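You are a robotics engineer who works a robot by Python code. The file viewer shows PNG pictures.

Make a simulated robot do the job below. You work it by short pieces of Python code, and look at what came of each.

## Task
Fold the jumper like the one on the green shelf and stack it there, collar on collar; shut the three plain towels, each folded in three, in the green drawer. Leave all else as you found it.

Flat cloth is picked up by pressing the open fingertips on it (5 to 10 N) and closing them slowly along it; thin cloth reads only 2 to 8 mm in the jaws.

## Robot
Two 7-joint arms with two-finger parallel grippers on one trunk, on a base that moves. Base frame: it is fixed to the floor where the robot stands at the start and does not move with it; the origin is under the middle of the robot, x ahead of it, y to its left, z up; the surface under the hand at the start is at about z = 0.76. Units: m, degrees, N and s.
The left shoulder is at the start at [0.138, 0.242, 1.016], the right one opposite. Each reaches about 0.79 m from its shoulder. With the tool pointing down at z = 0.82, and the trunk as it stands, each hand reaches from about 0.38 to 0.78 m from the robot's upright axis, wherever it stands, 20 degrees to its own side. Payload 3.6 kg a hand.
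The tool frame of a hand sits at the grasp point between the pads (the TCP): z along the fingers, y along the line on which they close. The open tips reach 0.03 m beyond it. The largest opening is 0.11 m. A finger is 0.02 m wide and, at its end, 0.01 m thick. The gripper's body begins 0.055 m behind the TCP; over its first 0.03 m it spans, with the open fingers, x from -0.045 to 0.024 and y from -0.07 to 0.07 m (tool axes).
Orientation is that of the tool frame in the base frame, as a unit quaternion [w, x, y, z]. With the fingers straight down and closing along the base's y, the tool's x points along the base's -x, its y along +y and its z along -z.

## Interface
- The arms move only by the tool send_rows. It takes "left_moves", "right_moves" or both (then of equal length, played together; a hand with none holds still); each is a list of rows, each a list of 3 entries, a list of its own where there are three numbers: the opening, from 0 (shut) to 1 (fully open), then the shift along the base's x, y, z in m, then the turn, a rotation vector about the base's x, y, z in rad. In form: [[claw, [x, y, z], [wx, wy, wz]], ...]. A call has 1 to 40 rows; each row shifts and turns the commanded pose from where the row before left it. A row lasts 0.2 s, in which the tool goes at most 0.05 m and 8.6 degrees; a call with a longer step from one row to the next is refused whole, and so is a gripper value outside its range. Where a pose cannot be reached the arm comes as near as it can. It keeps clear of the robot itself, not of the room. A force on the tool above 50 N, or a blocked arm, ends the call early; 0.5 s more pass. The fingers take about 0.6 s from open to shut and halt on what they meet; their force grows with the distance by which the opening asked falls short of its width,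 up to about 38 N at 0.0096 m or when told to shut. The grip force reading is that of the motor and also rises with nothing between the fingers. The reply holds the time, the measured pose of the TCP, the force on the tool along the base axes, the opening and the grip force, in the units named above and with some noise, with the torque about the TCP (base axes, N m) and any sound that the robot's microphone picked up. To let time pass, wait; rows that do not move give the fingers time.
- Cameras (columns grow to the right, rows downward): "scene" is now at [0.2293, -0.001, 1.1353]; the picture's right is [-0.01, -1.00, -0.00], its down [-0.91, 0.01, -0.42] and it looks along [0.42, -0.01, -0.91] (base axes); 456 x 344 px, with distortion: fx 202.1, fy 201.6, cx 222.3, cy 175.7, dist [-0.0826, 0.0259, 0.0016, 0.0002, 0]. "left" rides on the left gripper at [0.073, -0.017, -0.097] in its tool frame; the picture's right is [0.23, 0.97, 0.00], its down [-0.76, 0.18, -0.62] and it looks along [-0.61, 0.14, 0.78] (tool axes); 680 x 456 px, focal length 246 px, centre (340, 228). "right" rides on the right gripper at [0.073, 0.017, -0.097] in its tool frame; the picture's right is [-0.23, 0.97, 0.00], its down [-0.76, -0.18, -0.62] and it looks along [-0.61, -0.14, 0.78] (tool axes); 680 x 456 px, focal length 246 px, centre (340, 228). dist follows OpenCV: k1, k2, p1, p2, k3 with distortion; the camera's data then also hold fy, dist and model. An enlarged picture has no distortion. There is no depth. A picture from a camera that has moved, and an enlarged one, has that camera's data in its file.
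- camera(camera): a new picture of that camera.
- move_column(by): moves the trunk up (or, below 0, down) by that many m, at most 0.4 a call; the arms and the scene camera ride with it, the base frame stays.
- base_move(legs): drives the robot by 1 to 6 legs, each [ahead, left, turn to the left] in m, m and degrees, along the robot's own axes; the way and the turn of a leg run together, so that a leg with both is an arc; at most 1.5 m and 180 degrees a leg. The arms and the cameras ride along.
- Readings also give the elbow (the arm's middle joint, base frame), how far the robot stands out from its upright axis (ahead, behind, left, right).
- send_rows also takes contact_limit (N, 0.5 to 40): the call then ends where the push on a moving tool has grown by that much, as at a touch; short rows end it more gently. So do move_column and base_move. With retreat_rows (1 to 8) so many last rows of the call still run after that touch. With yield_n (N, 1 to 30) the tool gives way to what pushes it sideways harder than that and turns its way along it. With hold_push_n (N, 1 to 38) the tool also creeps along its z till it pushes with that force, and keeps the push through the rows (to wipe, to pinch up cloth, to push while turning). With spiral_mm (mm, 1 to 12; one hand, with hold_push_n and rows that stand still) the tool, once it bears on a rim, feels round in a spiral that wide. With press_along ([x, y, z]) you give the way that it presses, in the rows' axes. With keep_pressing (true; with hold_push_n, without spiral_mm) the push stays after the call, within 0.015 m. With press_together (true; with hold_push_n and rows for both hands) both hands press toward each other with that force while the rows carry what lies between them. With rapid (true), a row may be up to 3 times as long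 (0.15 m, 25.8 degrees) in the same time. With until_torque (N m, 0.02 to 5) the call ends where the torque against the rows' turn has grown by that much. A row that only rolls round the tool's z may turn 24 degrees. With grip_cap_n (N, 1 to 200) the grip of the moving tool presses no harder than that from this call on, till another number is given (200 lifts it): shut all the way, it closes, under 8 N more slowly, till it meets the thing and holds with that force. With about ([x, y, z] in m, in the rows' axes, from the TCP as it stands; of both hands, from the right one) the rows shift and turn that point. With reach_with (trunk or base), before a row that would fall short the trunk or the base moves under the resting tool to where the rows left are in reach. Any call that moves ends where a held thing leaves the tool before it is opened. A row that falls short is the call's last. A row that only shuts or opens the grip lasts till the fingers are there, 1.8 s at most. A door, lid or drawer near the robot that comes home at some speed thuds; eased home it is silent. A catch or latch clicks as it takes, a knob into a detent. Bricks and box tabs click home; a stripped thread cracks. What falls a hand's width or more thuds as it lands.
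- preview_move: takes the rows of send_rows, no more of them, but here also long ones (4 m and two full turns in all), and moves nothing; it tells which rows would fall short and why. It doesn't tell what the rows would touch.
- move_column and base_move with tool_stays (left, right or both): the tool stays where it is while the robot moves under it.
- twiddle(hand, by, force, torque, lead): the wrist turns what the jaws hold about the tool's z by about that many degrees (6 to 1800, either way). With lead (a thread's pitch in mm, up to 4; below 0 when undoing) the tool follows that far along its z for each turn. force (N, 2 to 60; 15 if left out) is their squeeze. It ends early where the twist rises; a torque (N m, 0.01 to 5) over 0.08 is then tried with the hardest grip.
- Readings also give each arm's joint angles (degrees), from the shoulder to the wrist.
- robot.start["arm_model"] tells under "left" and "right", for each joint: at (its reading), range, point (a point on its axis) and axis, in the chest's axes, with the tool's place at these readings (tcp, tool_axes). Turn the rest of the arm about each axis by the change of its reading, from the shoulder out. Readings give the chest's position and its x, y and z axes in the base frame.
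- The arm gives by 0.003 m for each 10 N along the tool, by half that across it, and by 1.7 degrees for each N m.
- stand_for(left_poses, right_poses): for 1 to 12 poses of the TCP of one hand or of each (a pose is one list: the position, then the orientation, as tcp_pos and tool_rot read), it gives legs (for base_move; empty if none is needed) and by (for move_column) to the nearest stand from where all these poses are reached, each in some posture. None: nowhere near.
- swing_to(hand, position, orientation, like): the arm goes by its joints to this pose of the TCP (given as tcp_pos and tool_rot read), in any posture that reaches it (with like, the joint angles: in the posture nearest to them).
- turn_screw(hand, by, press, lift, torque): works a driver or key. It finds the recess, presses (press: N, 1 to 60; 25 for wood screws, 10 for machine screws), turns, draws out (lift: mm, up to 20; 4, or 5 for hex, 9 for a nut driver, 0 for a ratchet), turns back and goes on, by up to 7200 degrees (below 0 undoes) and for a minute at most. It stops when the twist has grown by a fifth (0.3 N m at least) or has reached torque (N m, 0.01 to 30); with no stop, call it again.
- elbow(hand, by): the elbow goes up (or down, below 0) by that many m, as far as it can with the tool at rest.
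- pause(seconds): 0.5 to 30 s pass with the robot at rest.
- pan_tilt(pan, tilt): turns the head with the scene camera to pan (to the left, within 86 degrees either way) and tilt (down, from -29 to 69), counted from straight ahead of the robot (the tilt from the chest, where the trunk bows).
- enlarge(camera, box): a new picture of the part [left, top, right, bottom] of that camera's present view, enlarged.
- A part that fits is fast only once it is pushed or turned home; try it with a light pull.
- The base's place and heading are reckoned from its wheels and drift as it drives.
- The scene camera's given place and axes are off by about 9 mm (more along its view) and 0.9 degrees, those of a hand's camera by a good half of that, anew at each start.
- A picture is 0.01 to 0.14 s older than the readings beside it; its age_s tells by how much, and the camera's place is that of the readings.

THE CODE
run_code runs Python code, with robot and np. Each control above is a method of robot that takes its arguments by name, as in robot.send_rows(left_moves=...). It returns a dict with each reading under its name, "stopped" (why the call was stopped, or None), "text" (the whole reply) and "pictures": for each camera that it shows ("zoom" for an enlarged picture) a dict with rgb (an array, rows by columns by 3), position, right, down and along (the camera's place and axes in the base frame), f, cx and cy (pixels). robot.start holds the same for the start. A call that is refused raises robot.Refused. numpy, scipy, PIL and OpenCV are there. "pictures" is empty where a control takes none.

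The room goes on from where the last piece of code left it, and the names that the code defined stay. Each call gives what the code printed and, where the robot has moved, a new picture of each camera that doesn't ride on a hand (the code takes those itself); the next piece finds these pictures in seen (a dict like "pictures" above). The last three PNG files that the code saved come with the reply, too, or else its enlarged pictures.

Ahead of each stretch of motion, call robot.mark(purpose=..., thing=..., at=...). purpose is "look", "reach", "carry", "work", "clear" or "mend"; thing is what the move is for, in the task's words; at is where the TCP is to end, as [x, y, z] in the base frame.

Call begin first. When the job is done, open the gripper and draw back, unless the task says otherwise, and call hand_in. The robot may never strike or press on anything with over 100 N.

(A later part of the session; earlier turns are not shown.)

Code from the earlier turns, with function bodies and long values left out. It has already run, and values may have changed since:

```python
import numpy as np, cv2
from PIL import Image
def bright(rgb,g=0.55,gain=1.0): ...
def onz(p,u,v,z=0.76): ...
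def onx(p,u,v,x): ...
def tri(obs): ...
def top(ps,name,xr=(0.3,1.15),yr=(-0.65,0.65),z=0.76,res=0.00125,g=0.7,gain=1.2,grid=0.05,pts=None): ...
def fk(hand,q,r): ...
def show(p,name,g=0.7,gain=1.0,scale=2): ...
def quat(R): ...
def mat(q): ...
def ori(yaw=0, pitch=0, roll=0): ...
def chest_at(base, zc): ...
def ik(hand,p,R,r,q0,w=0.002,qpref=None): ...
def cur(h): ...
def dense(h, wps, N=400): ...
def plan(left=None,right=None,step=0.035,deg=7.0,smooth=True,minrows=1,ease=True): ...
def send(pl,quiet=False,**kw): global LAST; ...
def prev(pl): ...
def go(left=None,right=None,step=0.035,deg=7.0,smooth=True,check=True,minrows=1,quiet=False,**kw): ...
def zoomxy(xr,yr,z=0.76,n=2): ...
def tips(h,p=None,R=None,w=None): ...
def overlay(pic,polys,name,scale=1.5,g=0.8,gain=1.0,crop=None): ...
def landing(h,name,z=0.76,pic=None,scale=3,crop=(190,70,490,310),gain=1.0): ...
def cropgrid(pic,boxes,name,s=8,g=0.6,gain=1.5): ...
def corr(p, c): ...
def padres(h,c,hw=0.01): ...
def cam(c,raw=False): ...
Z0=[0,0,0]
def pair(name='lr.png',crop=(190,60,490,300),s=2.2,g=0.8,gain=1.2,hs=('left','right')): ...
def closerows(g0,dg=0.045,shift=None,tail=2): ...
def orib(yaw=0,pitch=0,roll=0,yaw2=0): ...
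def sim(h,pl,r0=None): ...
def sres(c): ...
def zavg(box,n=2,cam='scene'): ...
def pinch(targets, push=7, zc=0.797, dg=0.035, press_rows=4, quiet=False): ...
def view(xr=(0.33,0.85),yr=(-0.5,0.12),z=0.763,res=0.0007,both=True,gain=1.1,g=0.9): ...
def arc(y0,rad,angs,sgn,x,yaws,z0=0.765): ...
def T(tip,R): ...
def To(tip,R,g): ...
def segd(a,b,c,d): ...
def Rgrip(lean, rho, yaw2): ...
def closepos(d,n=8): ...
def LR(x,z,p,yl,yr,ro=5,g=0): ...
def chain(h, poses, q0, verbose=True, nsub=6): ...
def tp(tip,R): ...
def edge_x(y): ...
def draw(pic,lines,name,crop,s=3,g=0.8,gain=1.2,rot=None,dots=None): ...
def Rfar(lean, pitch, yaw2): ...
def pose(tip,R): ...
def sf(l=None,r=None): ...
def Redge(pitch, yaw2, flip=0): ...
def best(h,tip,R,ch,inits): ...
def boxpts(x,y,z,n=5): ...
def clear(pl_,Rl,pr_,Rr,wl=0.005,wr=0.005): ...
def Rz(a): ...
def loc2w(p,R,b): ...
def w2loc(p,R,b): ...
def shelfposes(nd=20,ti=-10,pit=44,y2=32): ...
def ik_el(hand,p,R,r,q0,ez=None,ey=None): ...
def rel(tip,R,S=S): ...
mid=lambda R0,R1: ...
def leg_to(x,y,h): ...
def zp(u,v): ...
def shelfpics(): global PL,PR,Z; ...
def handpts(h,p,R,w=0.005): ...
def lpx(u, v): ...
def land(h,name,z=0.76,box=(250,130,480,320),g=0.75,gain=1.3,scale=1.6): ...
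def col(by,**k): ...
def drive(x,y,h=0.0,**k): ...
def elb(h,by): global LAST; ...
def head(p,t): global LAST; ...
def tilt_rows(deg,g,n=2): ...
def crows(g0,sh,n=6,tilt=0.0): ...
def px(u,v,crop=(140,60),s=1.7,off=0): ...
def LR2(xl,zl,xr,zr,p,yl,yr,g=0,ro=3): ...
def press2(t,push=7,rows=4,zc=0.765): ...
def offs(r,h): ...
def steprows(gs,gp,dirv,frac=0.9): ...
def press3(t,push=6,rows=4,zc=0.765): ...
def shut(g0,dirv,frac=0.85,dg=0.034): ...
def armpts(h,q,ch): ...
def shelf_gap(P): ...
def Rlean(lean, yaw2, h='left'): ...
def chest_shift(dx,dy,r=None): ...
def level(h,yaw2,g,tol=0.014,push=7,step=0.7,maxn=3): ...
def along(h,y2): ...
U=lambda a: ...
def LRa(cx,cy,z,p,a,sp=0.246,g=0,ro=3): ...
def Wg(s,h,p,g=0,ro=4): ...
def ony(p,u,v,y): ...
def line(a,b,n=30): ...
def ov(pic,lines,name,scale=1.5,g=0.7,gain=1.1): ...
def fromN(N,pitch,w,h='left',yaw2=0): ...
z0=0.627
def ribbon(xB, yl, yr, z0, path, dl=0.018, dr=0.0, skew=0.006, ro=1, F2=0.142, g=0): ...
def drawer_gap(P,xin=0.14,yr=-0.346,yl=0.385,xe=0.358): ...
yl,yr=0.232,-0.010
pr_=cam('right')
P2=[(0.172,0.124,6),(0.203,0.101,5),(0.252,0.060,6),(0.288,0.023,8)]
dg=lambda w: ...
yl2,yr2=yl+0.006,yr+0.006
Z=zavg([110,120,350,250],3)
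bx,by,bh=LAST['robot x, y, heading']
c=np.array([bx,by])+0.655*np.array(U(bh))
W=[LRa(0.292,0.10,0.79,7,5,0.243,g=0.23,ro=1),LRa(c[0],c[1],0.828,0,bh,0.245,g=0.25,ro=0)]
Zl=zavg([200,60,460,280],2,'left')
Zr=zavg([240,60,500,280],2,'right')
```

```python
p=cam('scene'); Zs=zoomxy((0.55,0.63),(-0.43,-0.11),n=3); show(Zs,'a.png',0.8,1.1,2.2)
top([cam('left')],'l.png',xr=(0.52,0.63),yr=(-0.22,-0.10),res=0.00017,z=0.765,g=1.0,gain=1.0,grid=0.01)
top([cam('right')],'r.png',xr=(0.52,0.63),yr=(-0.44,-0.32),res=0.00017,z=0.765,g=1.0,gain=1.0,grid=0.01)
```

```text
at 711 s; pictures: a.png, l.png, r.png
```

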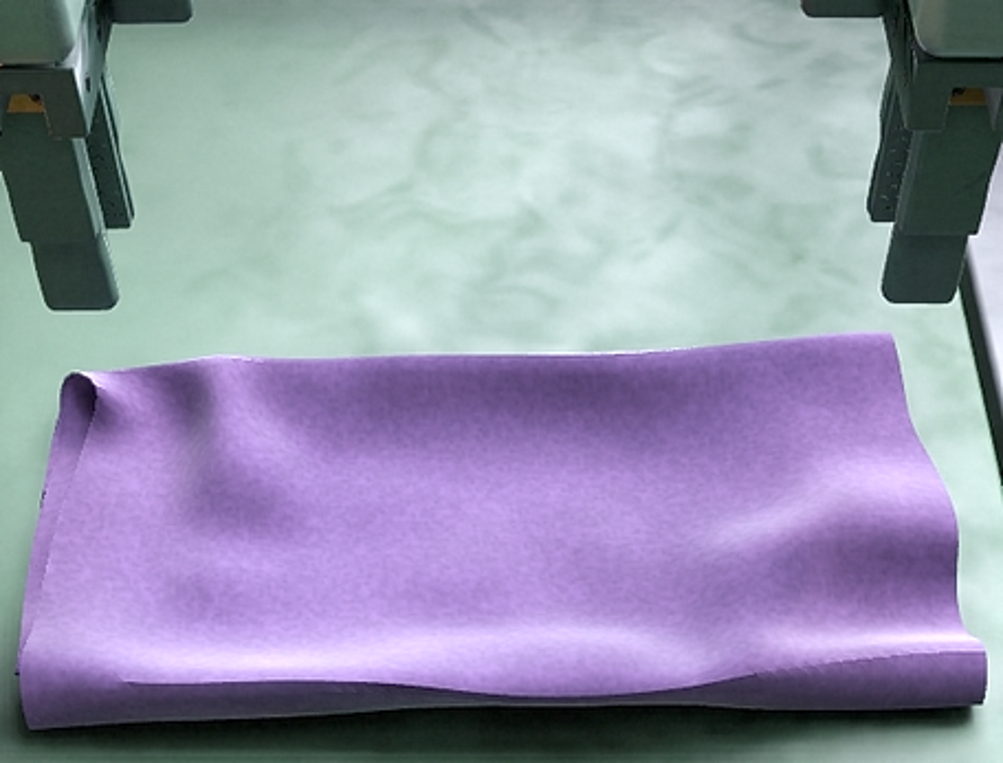

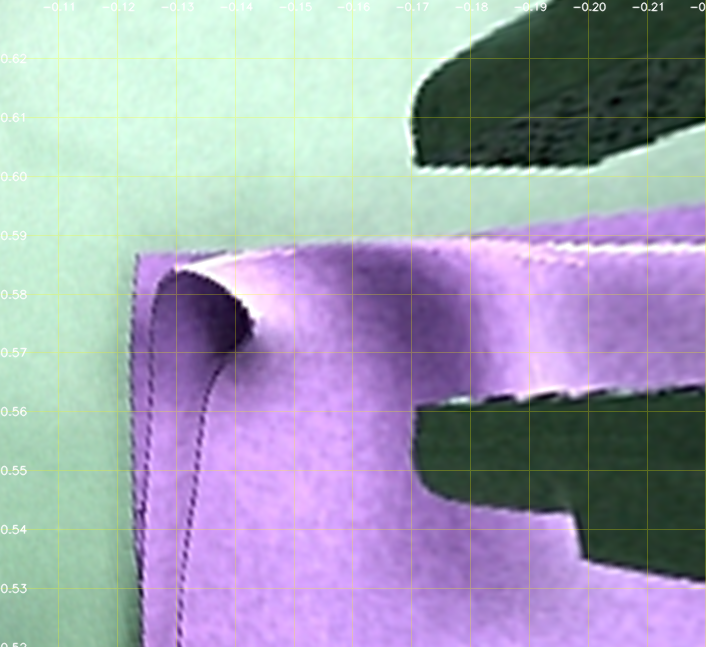

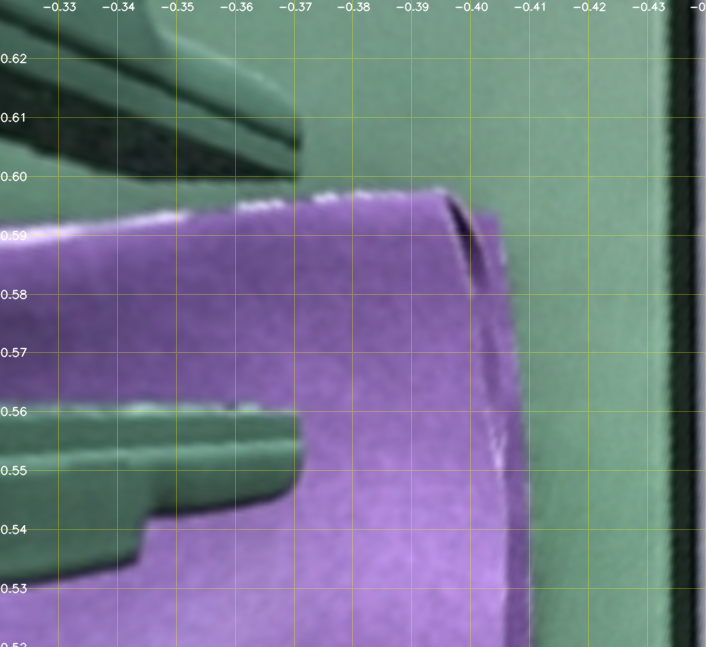

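```python
Rl=orib(-90,-3.5,0,2); Rr=orib(90,-3.5,0,2)
r=go(left=[To([0.579,-0.1445,0.795],Rl,0.25)],right=[To([0.588,-0.388,0.795],Rr,0.25)],step=0.02,quiet=True)
kw={'left':[To([0.5785,-0.144,0.78],Rl,0.25),To([0.578,-0.144,0.766],Rl,0.25)],'right':[To([0.588,-0.388,0.78],Rr,0.25),To([0.5875,-0.388,0.766],Rr,0.25)]}
r=press3({'left':((0.578,-0.144),Rl,0.25),'right':((0.5875,-0.388),Rr,0.25)},push=6,zc=0.767)
print(along('left',2),along('right',2),r['left_joint angles'],r['right_joint angles'])
pair('lr.png',crop=(230,130,450,290),s=2.8,g=1.0,gain=1.0)
```

```text
2 rows: every row is in reach
left [0.5791, -0.144, 0.7893] [1.3, -0.4, 3.7] offset [-0.016 -0.008]
right [0.5883, -0.3873, 0.7902] [1.0, 0.5, 4.2] offset [-0.01  -0.008]
-0.01620033640589099 -0.009808837015559848 [83.1, 8.7, -49.7, 54.3, 99.7, -132.2, -6.3] [95.7, 8.7, -78.5, 46.5, 113.8, -112.6, -18.6]
at 715 s; pictures: scene, lr.png
```

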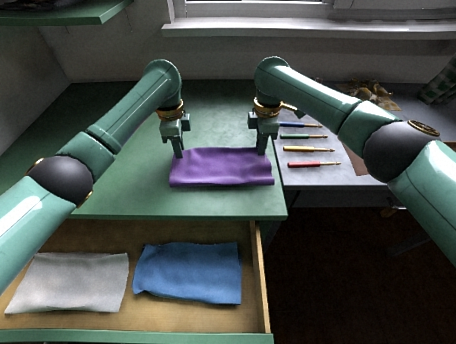

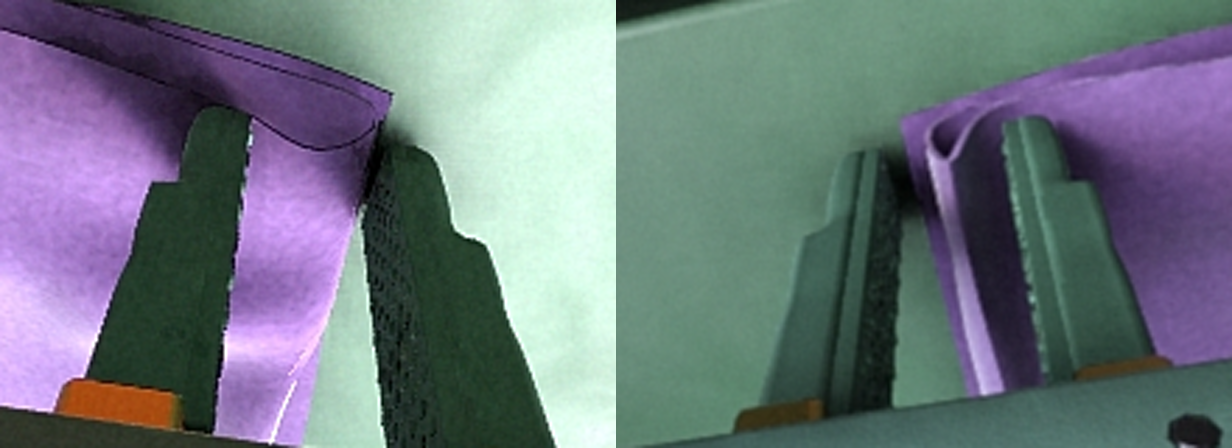

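```python
r=send({'left_moves':shut(0.25,[-1,0],0.75),'right_moves':shut(0.25,[-1,0],0.75)},hold_push_n=6)
pair('lr.png',crop=(230,130,450,290),s=2.8,g=1.0,gain=1.0)
```

```text
stop: None t 716.5 base [-0.0751, -0.274, 0.0] out [0.73, 0.29, 0.35, 0.34] chest [0.0252, -0.2736, 1.0523]
  left [0.5719, -0.145, 0.793] [-0.016, 0.693, 0.72, -0.023] F [2.1, -1.2, 6.5] w 0.0062 g 11.3 q [82.3, 10.2, -50.1, 58.5, 101.9, -133.9, -2.9] el [0.3352, 0.0008, 0.9338]
  right [0.581, -0.387, 0.79] [0.023, 0.718, -0.695, -0.021] F [1.8, 1.5, 7.1] w 0.005 g 5.9 q [95.4, 10.3, -78.7, 50.2, 114.6, -113.1, -16.0] el [0.35, -0.5438, 0.989]
  extra {'left_mean force': [2.69, -0.93, 8.38], 'right_mean force': [1.47, 0.71, 5.66], "left joints allow a turn about the tool's z of": [170.0, -180.0], "right joints allow a turn about the tool's z of": [200.0, -160.0]}
at 717 s; pictures: scene, lr.png
```

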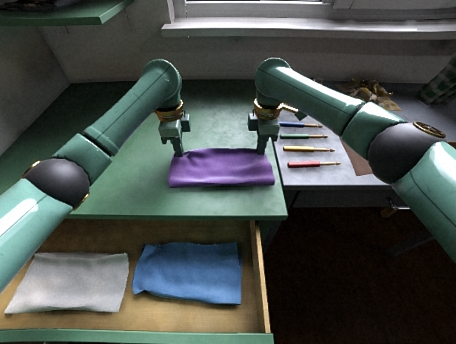

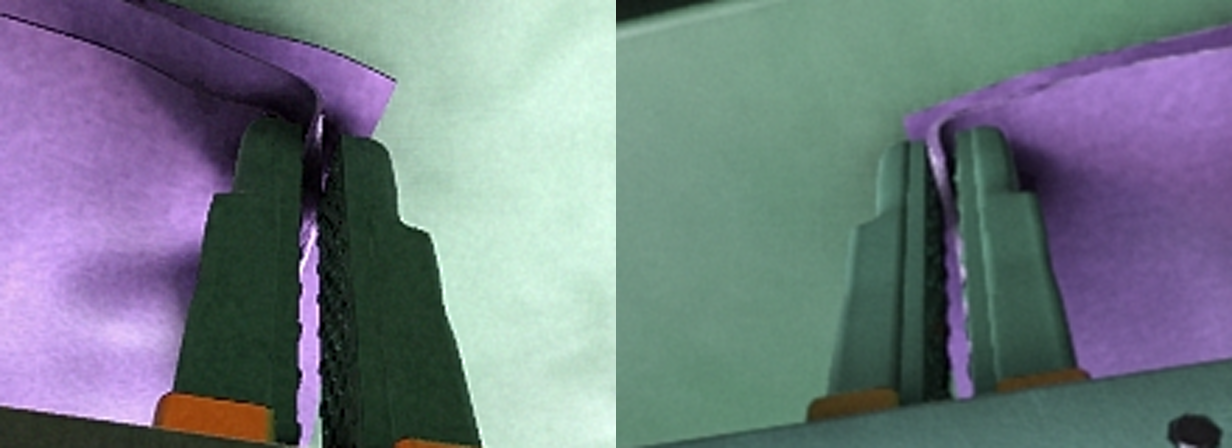

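```python
robot.mark(purpose='carry',thing='purple towel, into the green drawer',at=[0.29,0.236,0.685])
SP=0.243
W=[LRa(0.573,-0.266,0.782,0,2,SP,ro=0),LRa(0.556,-0.266,0.86,9,1.5,SP,ro=1),LRa(0.555,-0.266,0.93,16,1,SP,ro=1)]
r=go(left=[w[0] for w in W],right=[w[1] for w in W],step=0.028)
ims=[bright(cam(h)['rgb'],0.9,1.0) for h in ('left','right')]; Image.fromarray(np.hstack(ims)).save('lr.png')
```

```text
8 rows: every row is in reach
stop: None t 718.6 base [-0.0752, -0.274, 0.0] out [0.67, 0.29, 0.42, 0.42] chest [0.0259, -0.2738, 1.0526]
  left [0.5444, -0.1432, 0.9551] [0.099, 0.691, 0.71, 0.092] F [0.6, -0.4, -0.7] w 0.0025 g 37.8 q [97.2, 23.4, -58.2, 88.8, 118.5, -139.3, 19.8] el [0.339, 0.0681, 1.0119]
  right [0.5488, -0.3887, 0.9558] [-0.102, 0.706, -0.694, 0.092] F [-0.1, 0.4, -0.3] w 0.0025 g 37.6 q [110.2, 25.2, -77.7, 86.2, 117.7, -116.8, 7.3] el [0.337, -0.6231, 1.0699]
  extra {"left joints allow a turn about the tool's z of": [200.0, -170.0], "right joints allow a turn about the tool's z of": [200.0, -200.0]}
at 719 s; pictures: scene, lr.png
```

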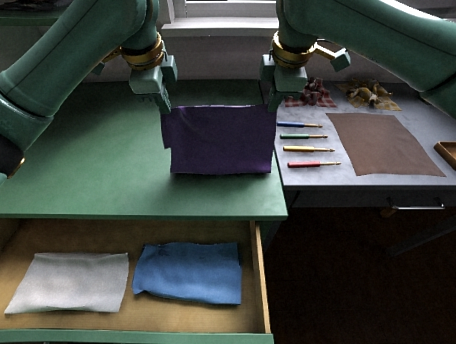

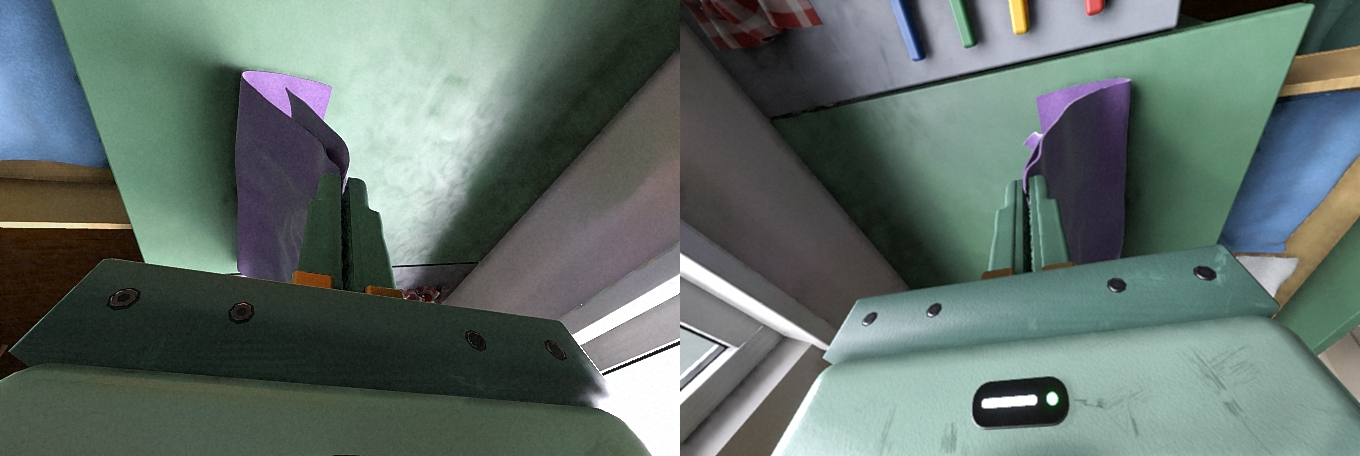

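```python
W=[LRa(0.575,-0.268,1.0,23,0.5,SP,ro=1),LRa(0.605,-0.27,1.075,30,0,SP,ro=1)]
r=go(left=[w[0] for w in W],right=[w[1] for w in W],step=0.03,quiet=True)
r=drive(-0.335,-0.165,18)
p=cam('scene'); show(p,'s.png',0.6,1.3,2.2)
pl_=cam('left'); pr_=cam('right')
ims=[bright(q['rgb'],0.7,1.1) for q in (pl_,pr_)]; Image.fromarray(np.hstack(ims)).save('lr.png')
top([p],'t.png',xr=(0.08,0.45),yr=(-0.4,0.45),z=0.634,res=0.0008,g=0.6,gain=1.4)
```

```text
7 rows: every row is in reach
stop: None t 723.9 base [-0.3424, -0.1613, 18.3] out [0.7, 0.31, 0.38, 0.4] chest [-0.2393, -0.1289, 1.0514]
  left [0.2569, 0.1658, 1.0999] [0.159, 0.566, 0.782, 0.207] F [0.5, -0.5, -0.8] w 0.0025 g 37.4 q [111.0, 15.8, -51.2, 75.2, 110.7, -141.0, 9.5] el [-0.028, 0.2609, 1.0849]
  right [0.3333, -0.0659, 1.0995] [-0.218, 0.78, -0.569, 0.143] F [0.2, 0.1, -0.5] w 0.0025 g 38.0 q [122.7, 20.4, -72.4, 74.2, 114.6, -119.4, 1.7] el [0.1518, -0.3429, 1.136]
at 725 s; pictures: scene, s.png, lr.png, t.png
```

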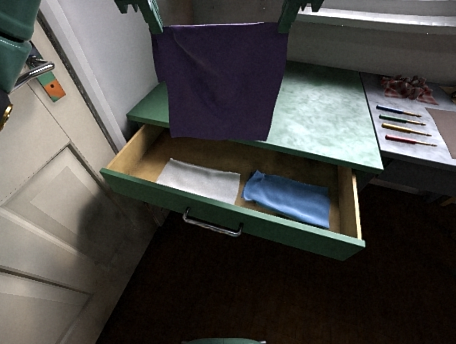

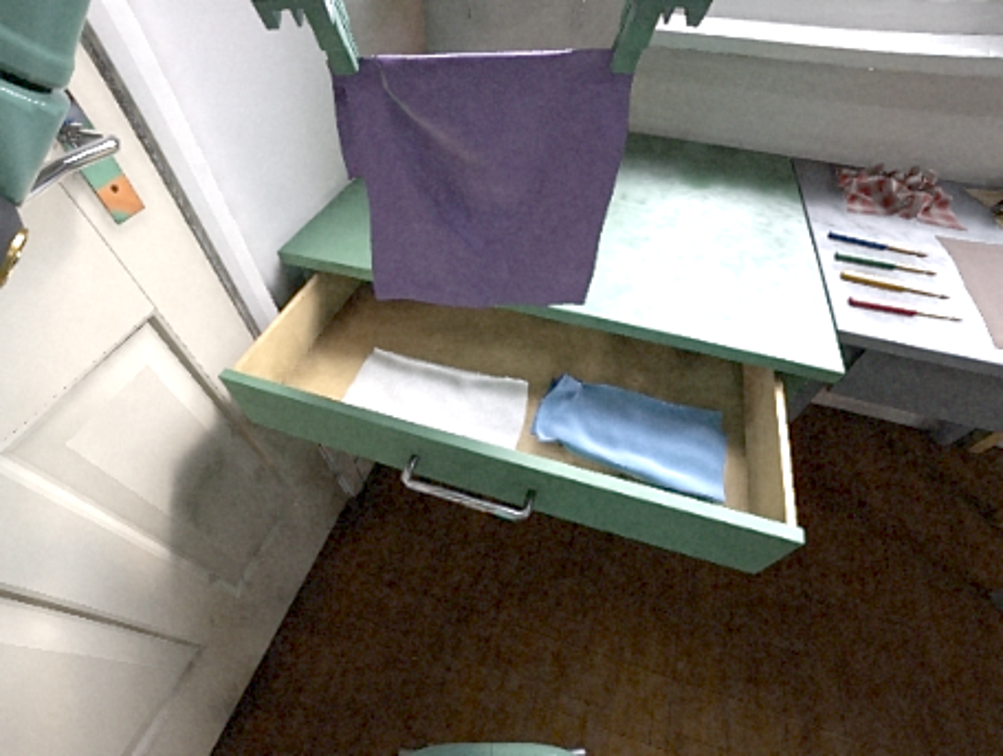

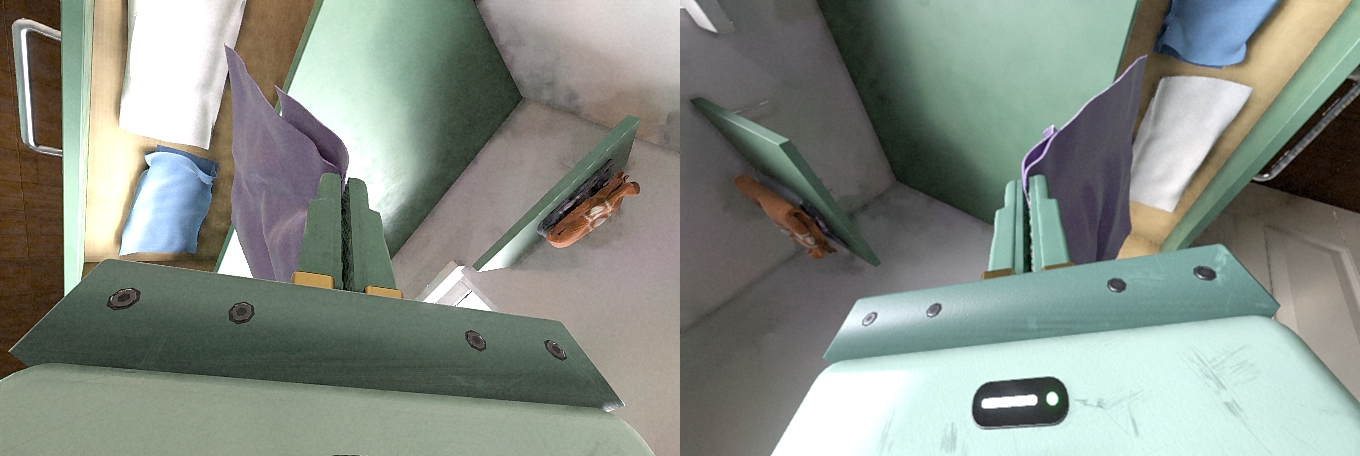

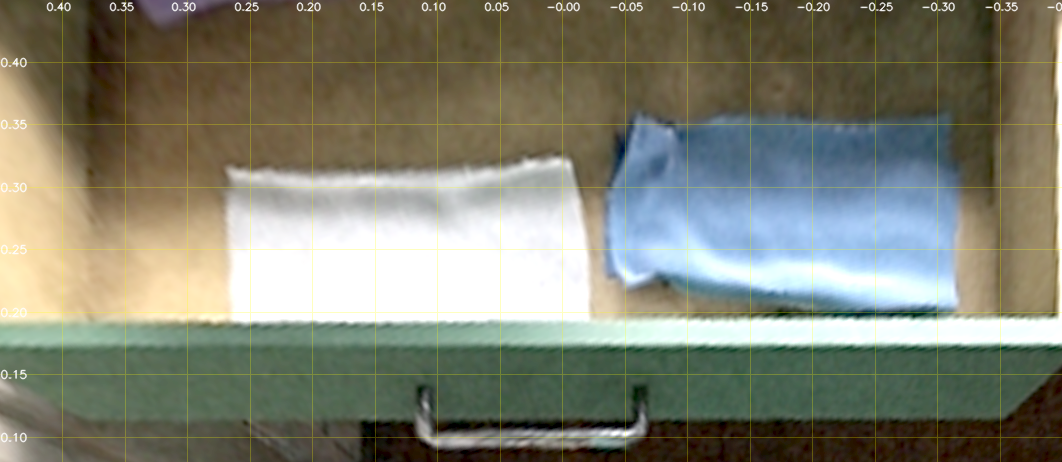

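```python
Z=zavg([140,10,310,150],3); Zl=zavg([190,10,400,200],2,'left'); Zr=zavg([310,40,490,200],2,'right')
show(Z,'a.png',0.55,1.6,2.0); show(Zl,'l.png',0.6,1.3,1.5); show(Zr,'r.png',0.6,1.3,1.5)
```

```text
at 726 s; pictures: a.png, l.png, r.png
```

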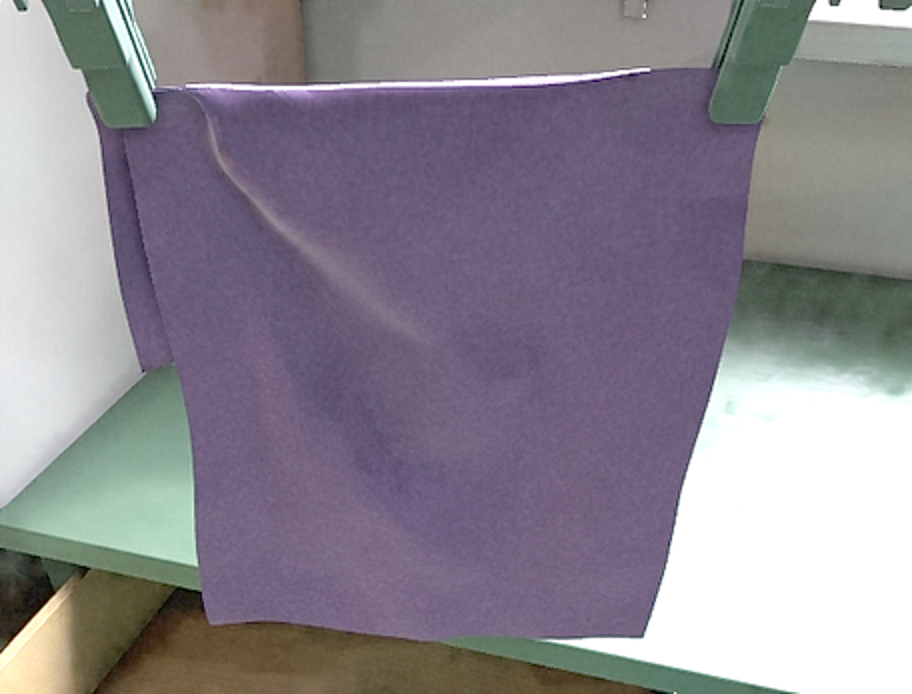

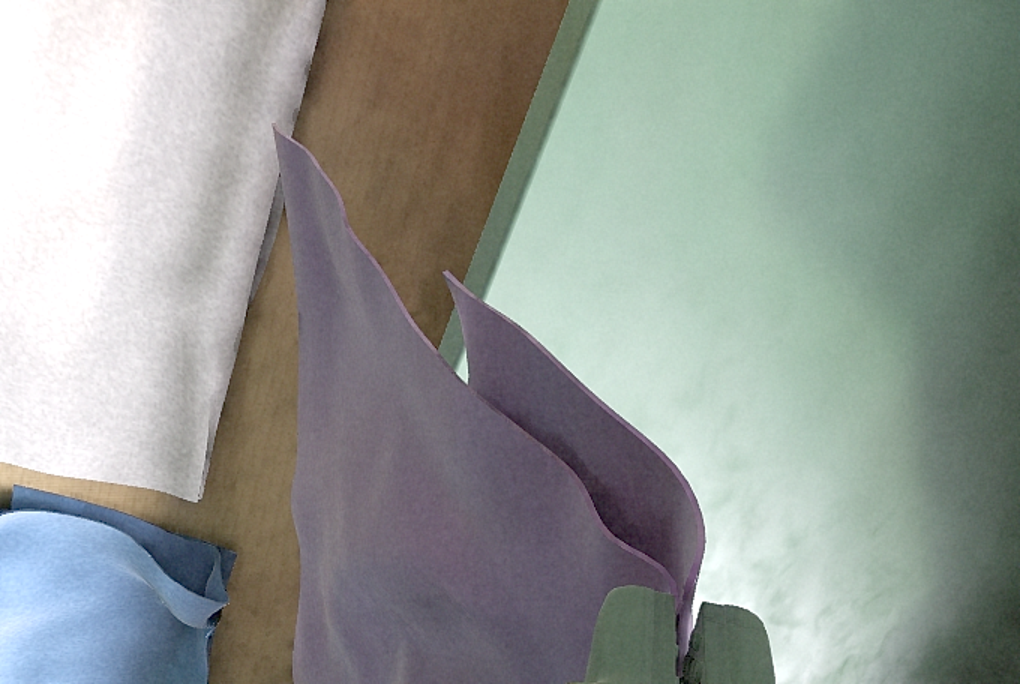

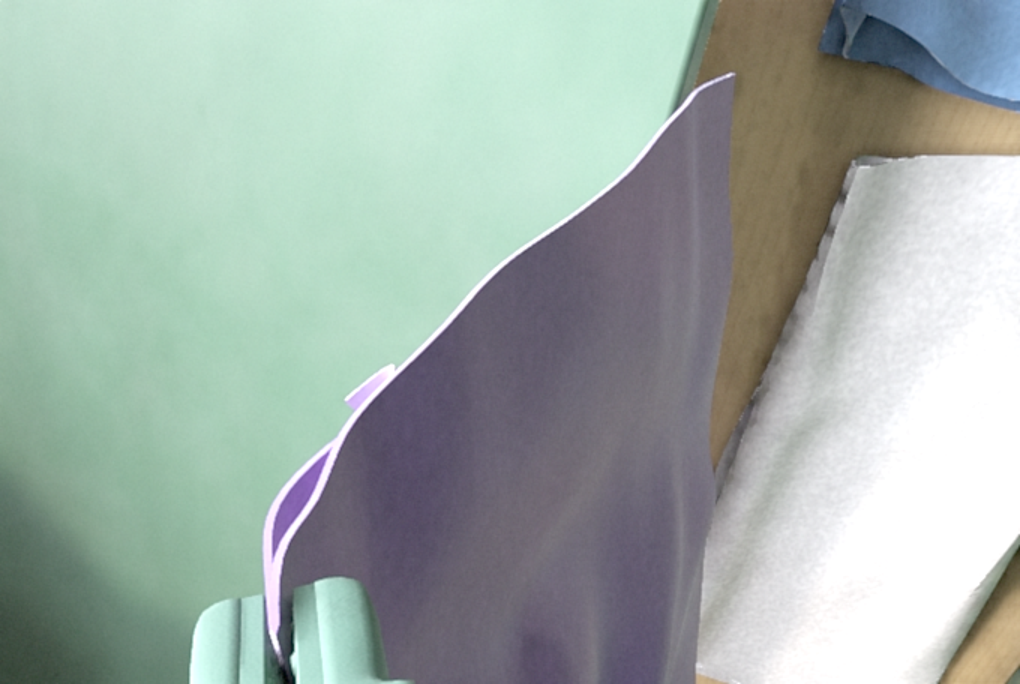

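```python
BL=tri([(Z,210/2,625/2),(Zl,273/1.5,123/1.5)]); BR=tri([(Z,644/2,637/2),(Zr,735/1.5,73/1.5)]); AL=tri([(Z,143/2,372/2),(Zl,444/1.5,271/1.5)])
print(BL,BR,AL, cur('left')[0]+0.03*cur('left')[1][:,2],cur('right')[0]+0.03*cur('right')[1][:,2])
s=2.2
print('front inner top',onz(p,232/s,369/s,0.729),onz(p,798/s,528/s,0.729),'edge',onz(p,281/s,253/s,0.757),onz(p,843/s,371/s,0.757))
for z in (0.635,0.645): print('grey',[onz(pr_,u-680,v,z) for u,v in [(1163,76),(1253,88),(1173,212)]],[onz(pl_,u,v,z) for u,v in [(119,126),(208,149)]])
print(onx(Zr,393/1.5,367/1.5,0.355),ony(Zr,393/1.5,367/1.5,-0.07),ony(Zr,347/1.5,400/1.5,-0.07))
```

```text
(array([0.263, 0.193, 0.806]), [0.0006, 0.0006]) (array([ 0.351, -0.072,  0.793]), [0.0019, 0.0019]) (array([0.263, 0.193, 0.968]), [0.0005, 0.0005]) [0.271 0.17  1.074] [ 0.347 -0.061  1.074]
front inner top [0.139 0.382 0.729] [ 0.14  -0.358  0.729] edge [0.368 0.448 0.757] [ 0.374 -0.424  0.757]
grey [array([ 0.312, -0.02 ,  0.635]), array([ 0.181, -0.028,  0.635]), array([0.17 , 0.241, 0.635])] [array([ 0.177, -0.01 ,  0.635]), array([ 0.313, -0.009,  0.635])]
grey [array([ 0.312, -0.023,  0.645]), array([ 0.183, -0.03 ,  0.645]), array([0.173, 0.234, 0.645])] [array([ 0.177, -0.006,  0.645]), array([ 0.311, -0.005,  0.645])]
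[ 0.355 -0.081  1.028] [ 0.363 -0.07   1.007] [ 0.365 -0.07   1.022]
at 726 s; pictures: none, as the robot has not moved
```

```python
yl,yr=0.237,-0.007; z1=0.637
def LRd(x,h,p,d=0.006,F2=None,yo=0,g=0):
    v=np.array([0,1.0]) if F2 is None else np.array([x-F2,h])/np.hypot(x-F2,h)
    return LR2(x-d*v[0],z1+h-d*v[1],x+d*v[0],z1+h+d*v[1],p,yl+yo,yr+yo,g=g,ro=1)
P1=[(0.312,0.315,21),(0.301,0.283,19),(0.283,0.266,18),(0.239,0.241,16),(0.184,0.191,11),(0.148,0.143,7)]
W=[LRa(0.31,0.088,1.04,27,8,SP,ro=1),LRd(*P1[0])]
W2=[LRd(*q) for q in P1[1:]]
pl=plan(left=[w[0] for w in W+W2],right=[w[1] for w in W+W2],step=0.028); S=sim('left',pl); print(max(pts[3][1] for q,e,pts in S))
if prev(pl) and max(pts[3][1] for q,e,pts in S)<0.36:
    r=go(left=[w[0] for w in W],right=[w[1] for w in W],step=0.028,quiet=True,check=False)
    Zh=zavg([130,60,310,220],2); show(Zh,'b.png',0.55,1.6,1.6)
    robot.mark(purpose='work',thing='purple towel, second fold in the drawer',at=[0.275,0.237,0.69])
    r=go(left=[w[0] for w in W2],right=[w[1] for w in W2],step=0.024,check=False)
    pl_=cam('left'); pr_=cam('right')
    ims=[bright(q['rgb'],0.8,1.0) for q in (pl_,pr_)]; Image.fromarray(np.hstack(ims)).save('lr.png')
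    top([pl_,],'t.png',xr=(0.12,0.40),yr=(-0.08,0.32),z=0.638,res=0.0005,g=0.9,gain=1.0,grid=0.02)
```

```text
0.34068797391042904
16 rows: every row is in reach
stop: None t 730.9 base [-0.342, -0.1614, 18.3] out [0.64, 0.31, 0.49, 0.34] chest [-0.2398, -0.1288, 1.0507]
  left [0.1438, 0.2377, 0.8038] [0.048, 0.707, 0.704, 0.037] F [0.0, 0.1, 0.0] w 0.0025 g 38.1 q [70.5, 36.9, -46.4, 97.1, 107.5, -130.8, -17.4] el [-0.1381, 0.337, 0.905]
  right [0.1442, -0.0075, 0.8164] [0.049, -0.703, 0.708, -0.038] F [0.1, 0.4, -0.1] w 0.0025 g 38.1 q [103.5, 12.9, -93.1, 98.4, 112.4, -106.0, 48.0] el [0.16, -0.2969, 1.024]
  extra {"left joints allow a turn about the tool's z of": [160.0, -200.0], "right joints allow a turn about the tool's z of": [160.0, -240.0]}
at 731 s; pictures: scene, b.png, lr.png, t.png
```

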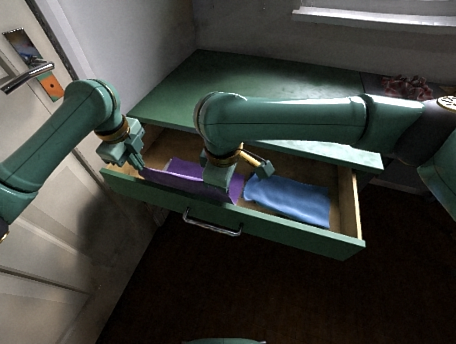

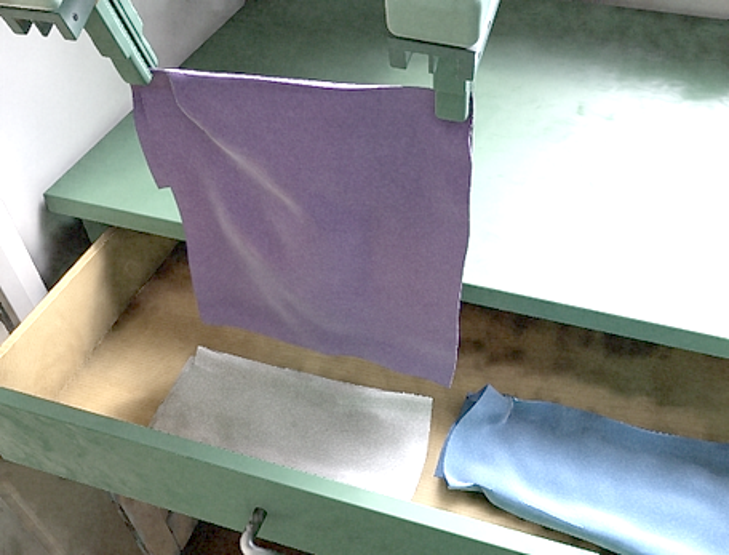

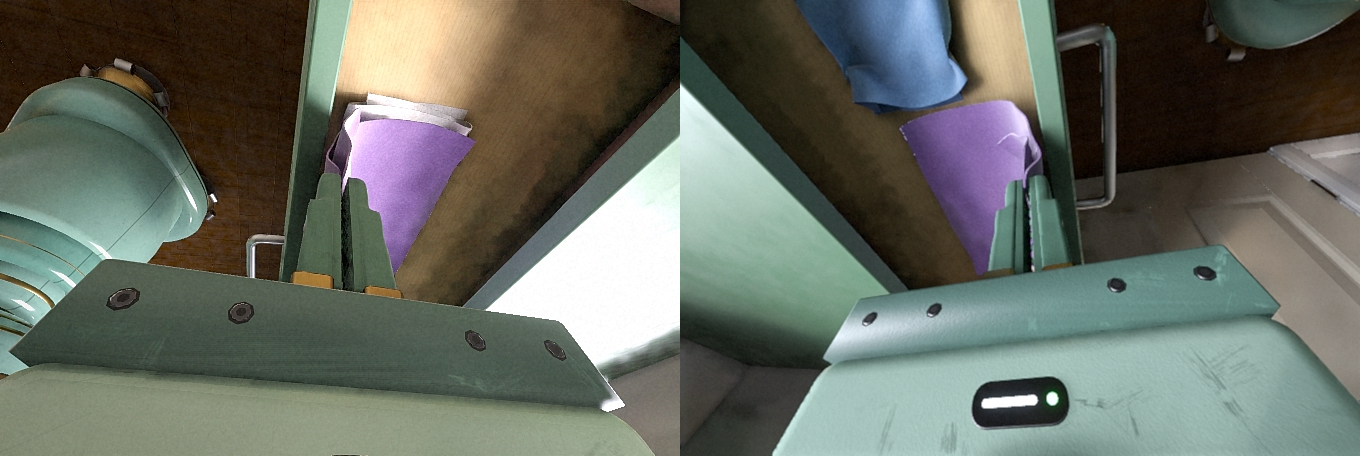

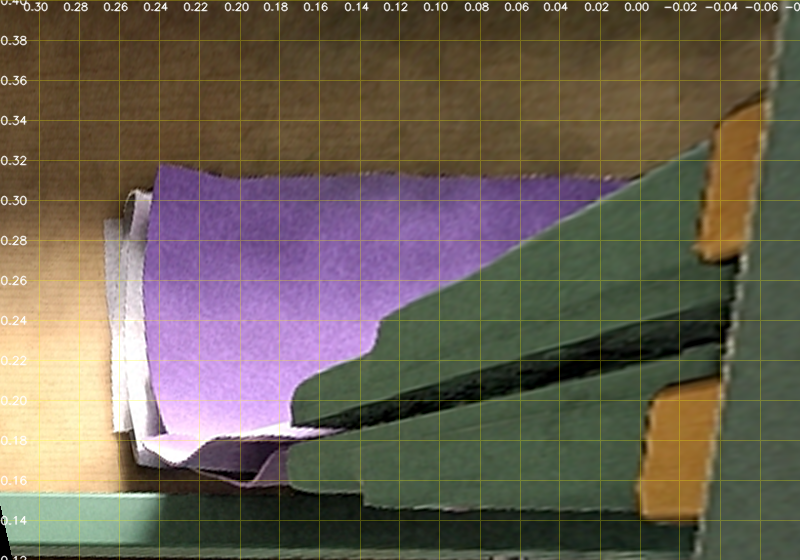

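```python
print(onz(pr_,902-680,127,0.645),onz(pl_,476,139,0.645))
P2=[(0.168,0.132,6),(0.200,0.108,5),(0.251,0.064,7),(0.290,0.026,10)]
W=[LRd(x,h,p,d=0.005,F2=0.17,yo=-0.0008*i) for i,(x,h,p) in enumerate(P2)]
for w in W: print(dg(w))
r=go(left=[w[0] for w in W],right=[w[1] for w in W],step=0.02)
pair('lr.png',crop=(130,30,550,300),s=1.6,g=0.8,gain=1.1)
Z=zavg([110,120,280,240],2); show(Z,'a.png',0.55,1.6,2.0)
```

```text
[ 0.306 -0.029  0.645] [0.312 0.244 0.645]
[[0.034, 0.554, 0.17, 0.135], [0.044, 0.287, 0.176, 0.145]]
[[0.043, 0.548, 0.13, 0.112], [0.049, 0.273, 0.133, 0.121]]
[[0.05, 0.54, 0.071, 0.069], [0.06, 0.252, 0.067, 0.075]]
[[0.059, 0.537, 0.031, 0.032], [0.069, 0.239, 0.021, 0.034]]
11 rows: every row is in reach
stop: None t 734.1 base [-0.342, -0.1614, 18.3] out [0.77, 0.31, 0.35, 0.32] chest [-0.2403, -0.1289, 1.0519]
  left [0.2802, 0.2356, 0.6917] [0.066, 0.705, 0.704, 0.055] F [0.2, -0.1, -0.5] w 0.0025 g 37.6 q [77.2, 9.4, -45.4, 39.4, 71.4, -93.9, -61.4] el [-0.04, 0.222, 0.9099]
  right [0.2899, -0.0094, 0.6936] [-0.067, 0.706, -0.703, 0.055] F [-0.6, 0.4, 0.1] w 0.0025 g 38.2 q [87.8, 6.6, -88.8, 57.6, 91.2, -89.1, 8.4] el [0.1349, -0.269, 0.9441]
  extra {"left joints allow a turn about the tool's z of": [110.0, -240.0], "right joints allow a turn about the tool's z of": [160.0, -180.0]}
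at 734 s; pictures: scene, lr.png, a.png
```

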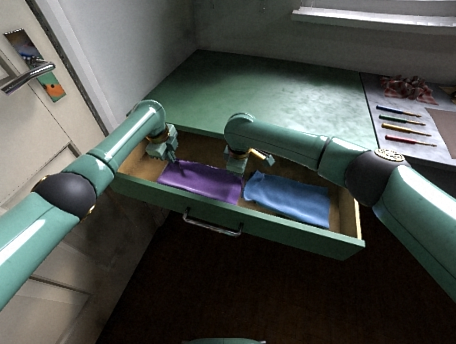

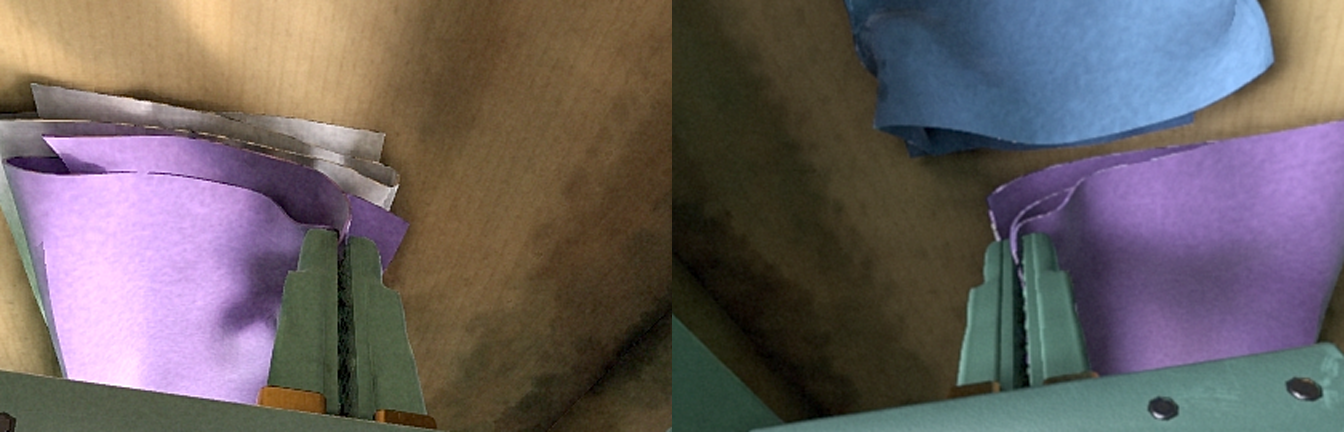

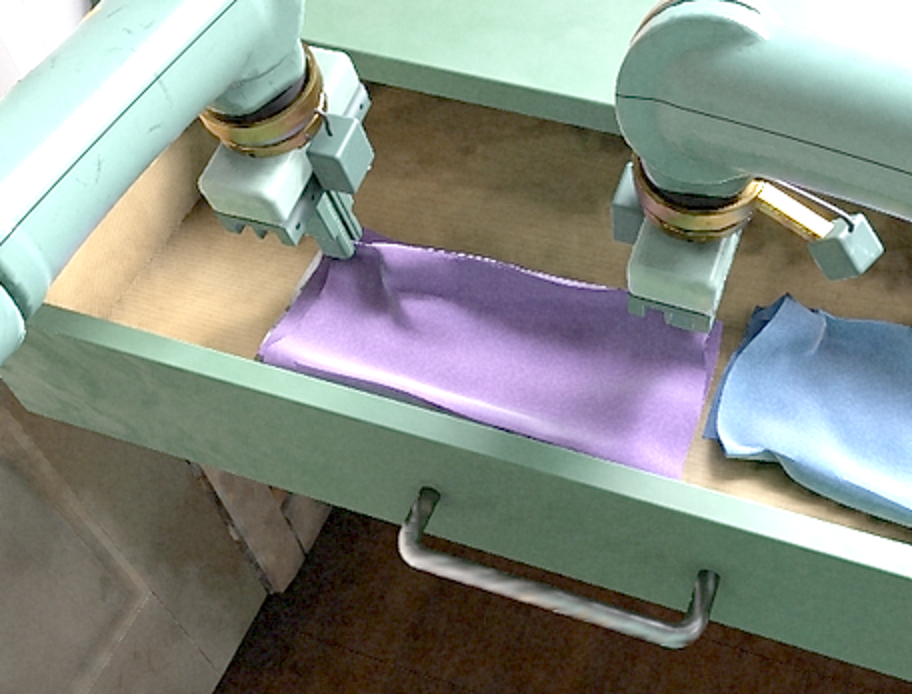

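```python
robot.mark(purpose='clear',thing='purple towel',at=[0.28,0.235,0.79])
r=send({'left_moves':[[0.2,[0.002,0,0],Z0]]*2,'right_moves':[[0.2,[0.002,0,0],Z0]]*2},quiet=True)
W=[LR2(x-0.002,z,x+0.002,z,p,0.235,-0.009,g=0.2,ro=1) for x,z,p in [(0.307,0.661,16),(0.310,0.684,17),(0.288,0.76,16)]]
for w in W: print(dg(w))
r=go(left=[w[0] for w in W],right=[w[1] for w in W],step=0.018,deg=4)
Zl=zavg([100,40,420,280],2,'left'); Zr=zavg([250,0,600,280],2,'right'); show(Zl,'l.png',0.75,1.15,1.5); show(Zr,'r.png',0.75,1.15,1.5)
Z=zavg([110,120,350,250],3); top([cam('scene'),Z],'t.png',xr=(0.12,0.42),yr=(-0.38,0.32),z=0.64,res=0.0006,g=0.7,gain=1.2)
```

```text
[[0.068, 0.537, 0.021, 0.027], [0.071, 0.238, 0.017, 0.027]]
[[0.075, 0.538, 0.032, 0.05], [0.079, 0.243, 0.03, 0.05]]
[[0.106, 0.549, 0.062, 0.126], [0.108, 0.272, 0.058, 0.126]]
9 rows: every row is in reach
stop: None t 737.9 base [-0.342, -0.1614, 18.3] out [0.76, 0.31, 0.39, 0.34] chest [-0.2402, -0.1289, 1.0519]
  left [0.2774, 0.236, 0.7885] [0.105, 0.698, 0.702, 0.093] F [0.5, -0.2, -0.4] w 0.0216 g 0.1 q [77.2, 17.1, -41.9, 62.6, 79.0, -108.7, -46.3] el [-0.0591, 0.2612, 0.9139]
  right [0.2814, -0.0099, 0.7879] [0.107, -0.698, 0.702, -0.093] F [0.1, 0.5, -0.2] w 0.0224 g 0.1 q [96.5, 12.0, -88.0, 75.0, 95.1, -100.7, 23.8] el [0.154, -0.293, 0.9902]
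  extra {"left joints allow a turn about the tool's z of": [120.0, -260.0], "right joints allow a turn about the tool's z of": [150.0, -190.0]}
at 738 s; pictures: scene, l.png, r.png, t.png
```

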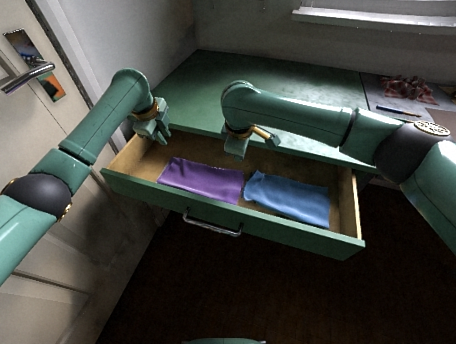

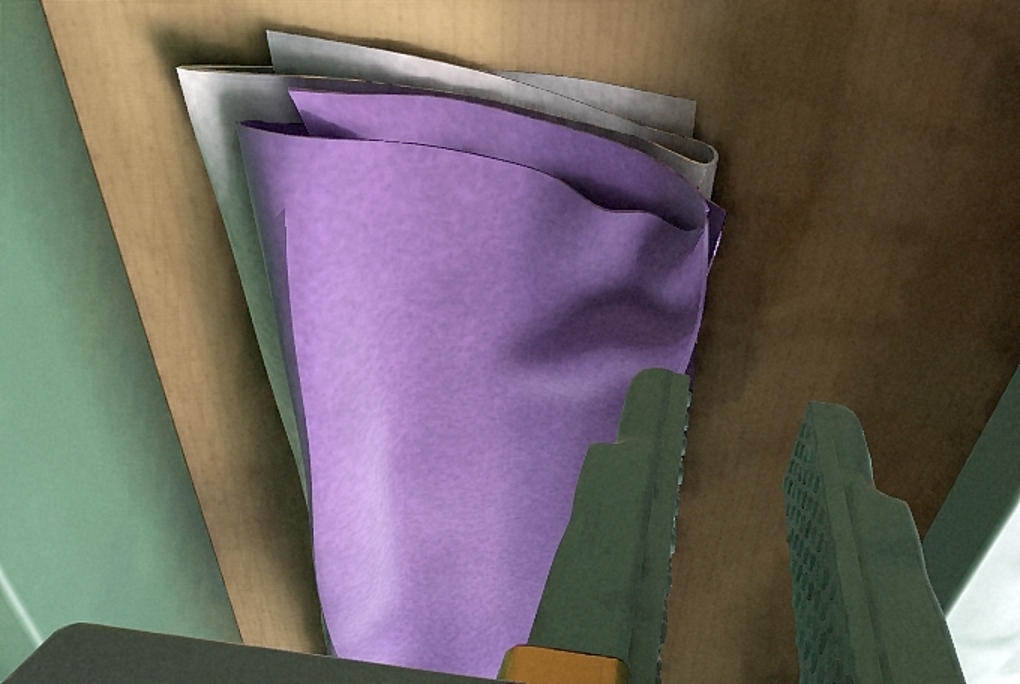

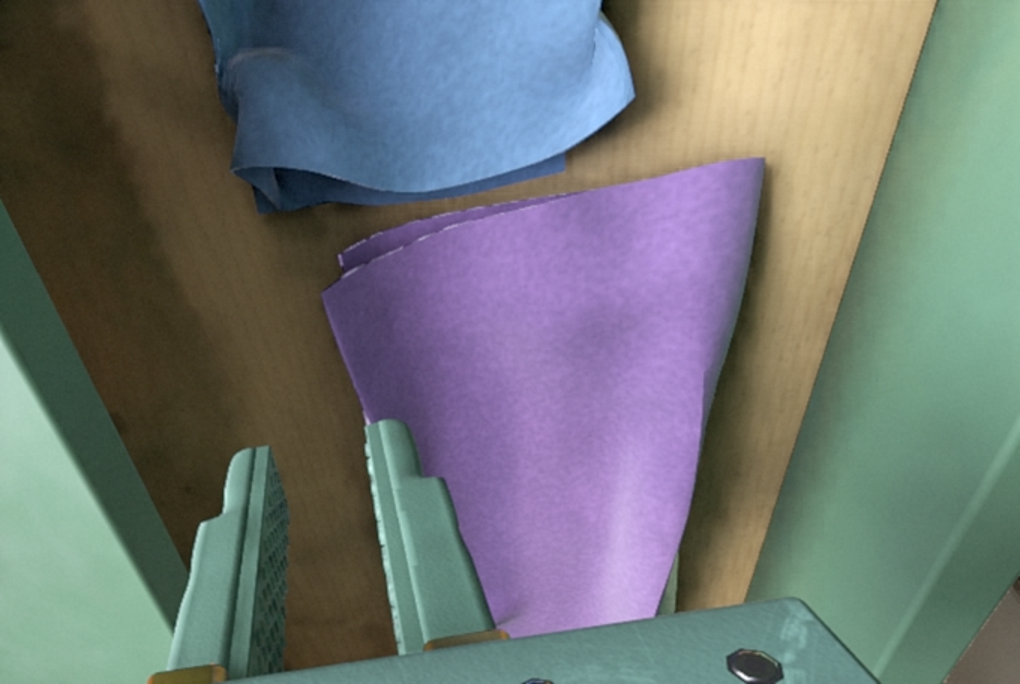

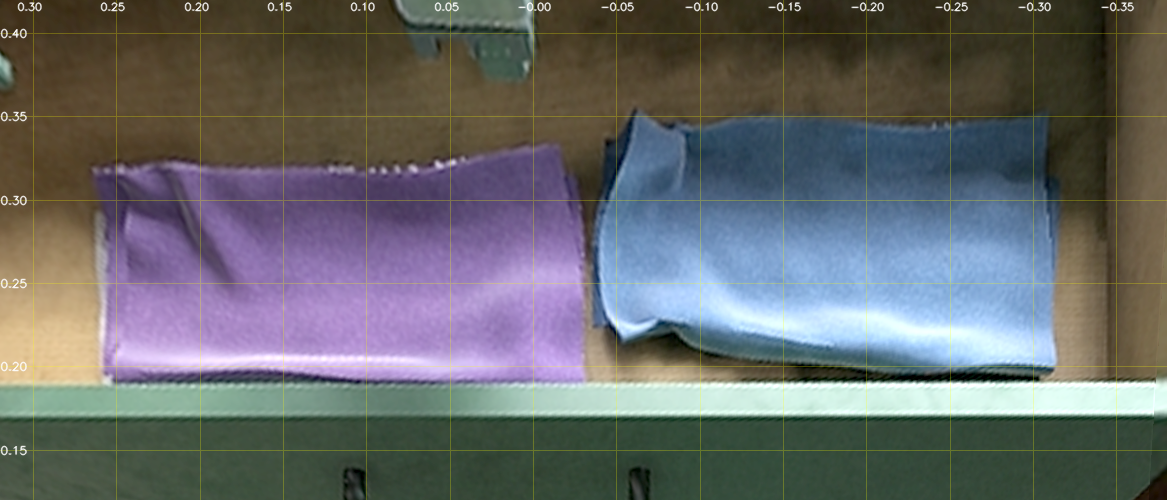

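```python
Zb=zavg([235,160,335,235],4); show(Zb,'a.png',0.6,1.4,2.2)
Zr2=zavg([270,0,500,150],3,'right'); show(Zr2,'r.png',0.65,1.3,1.5)
```

```text
at 738 s; pictures: a.png, r.png
```

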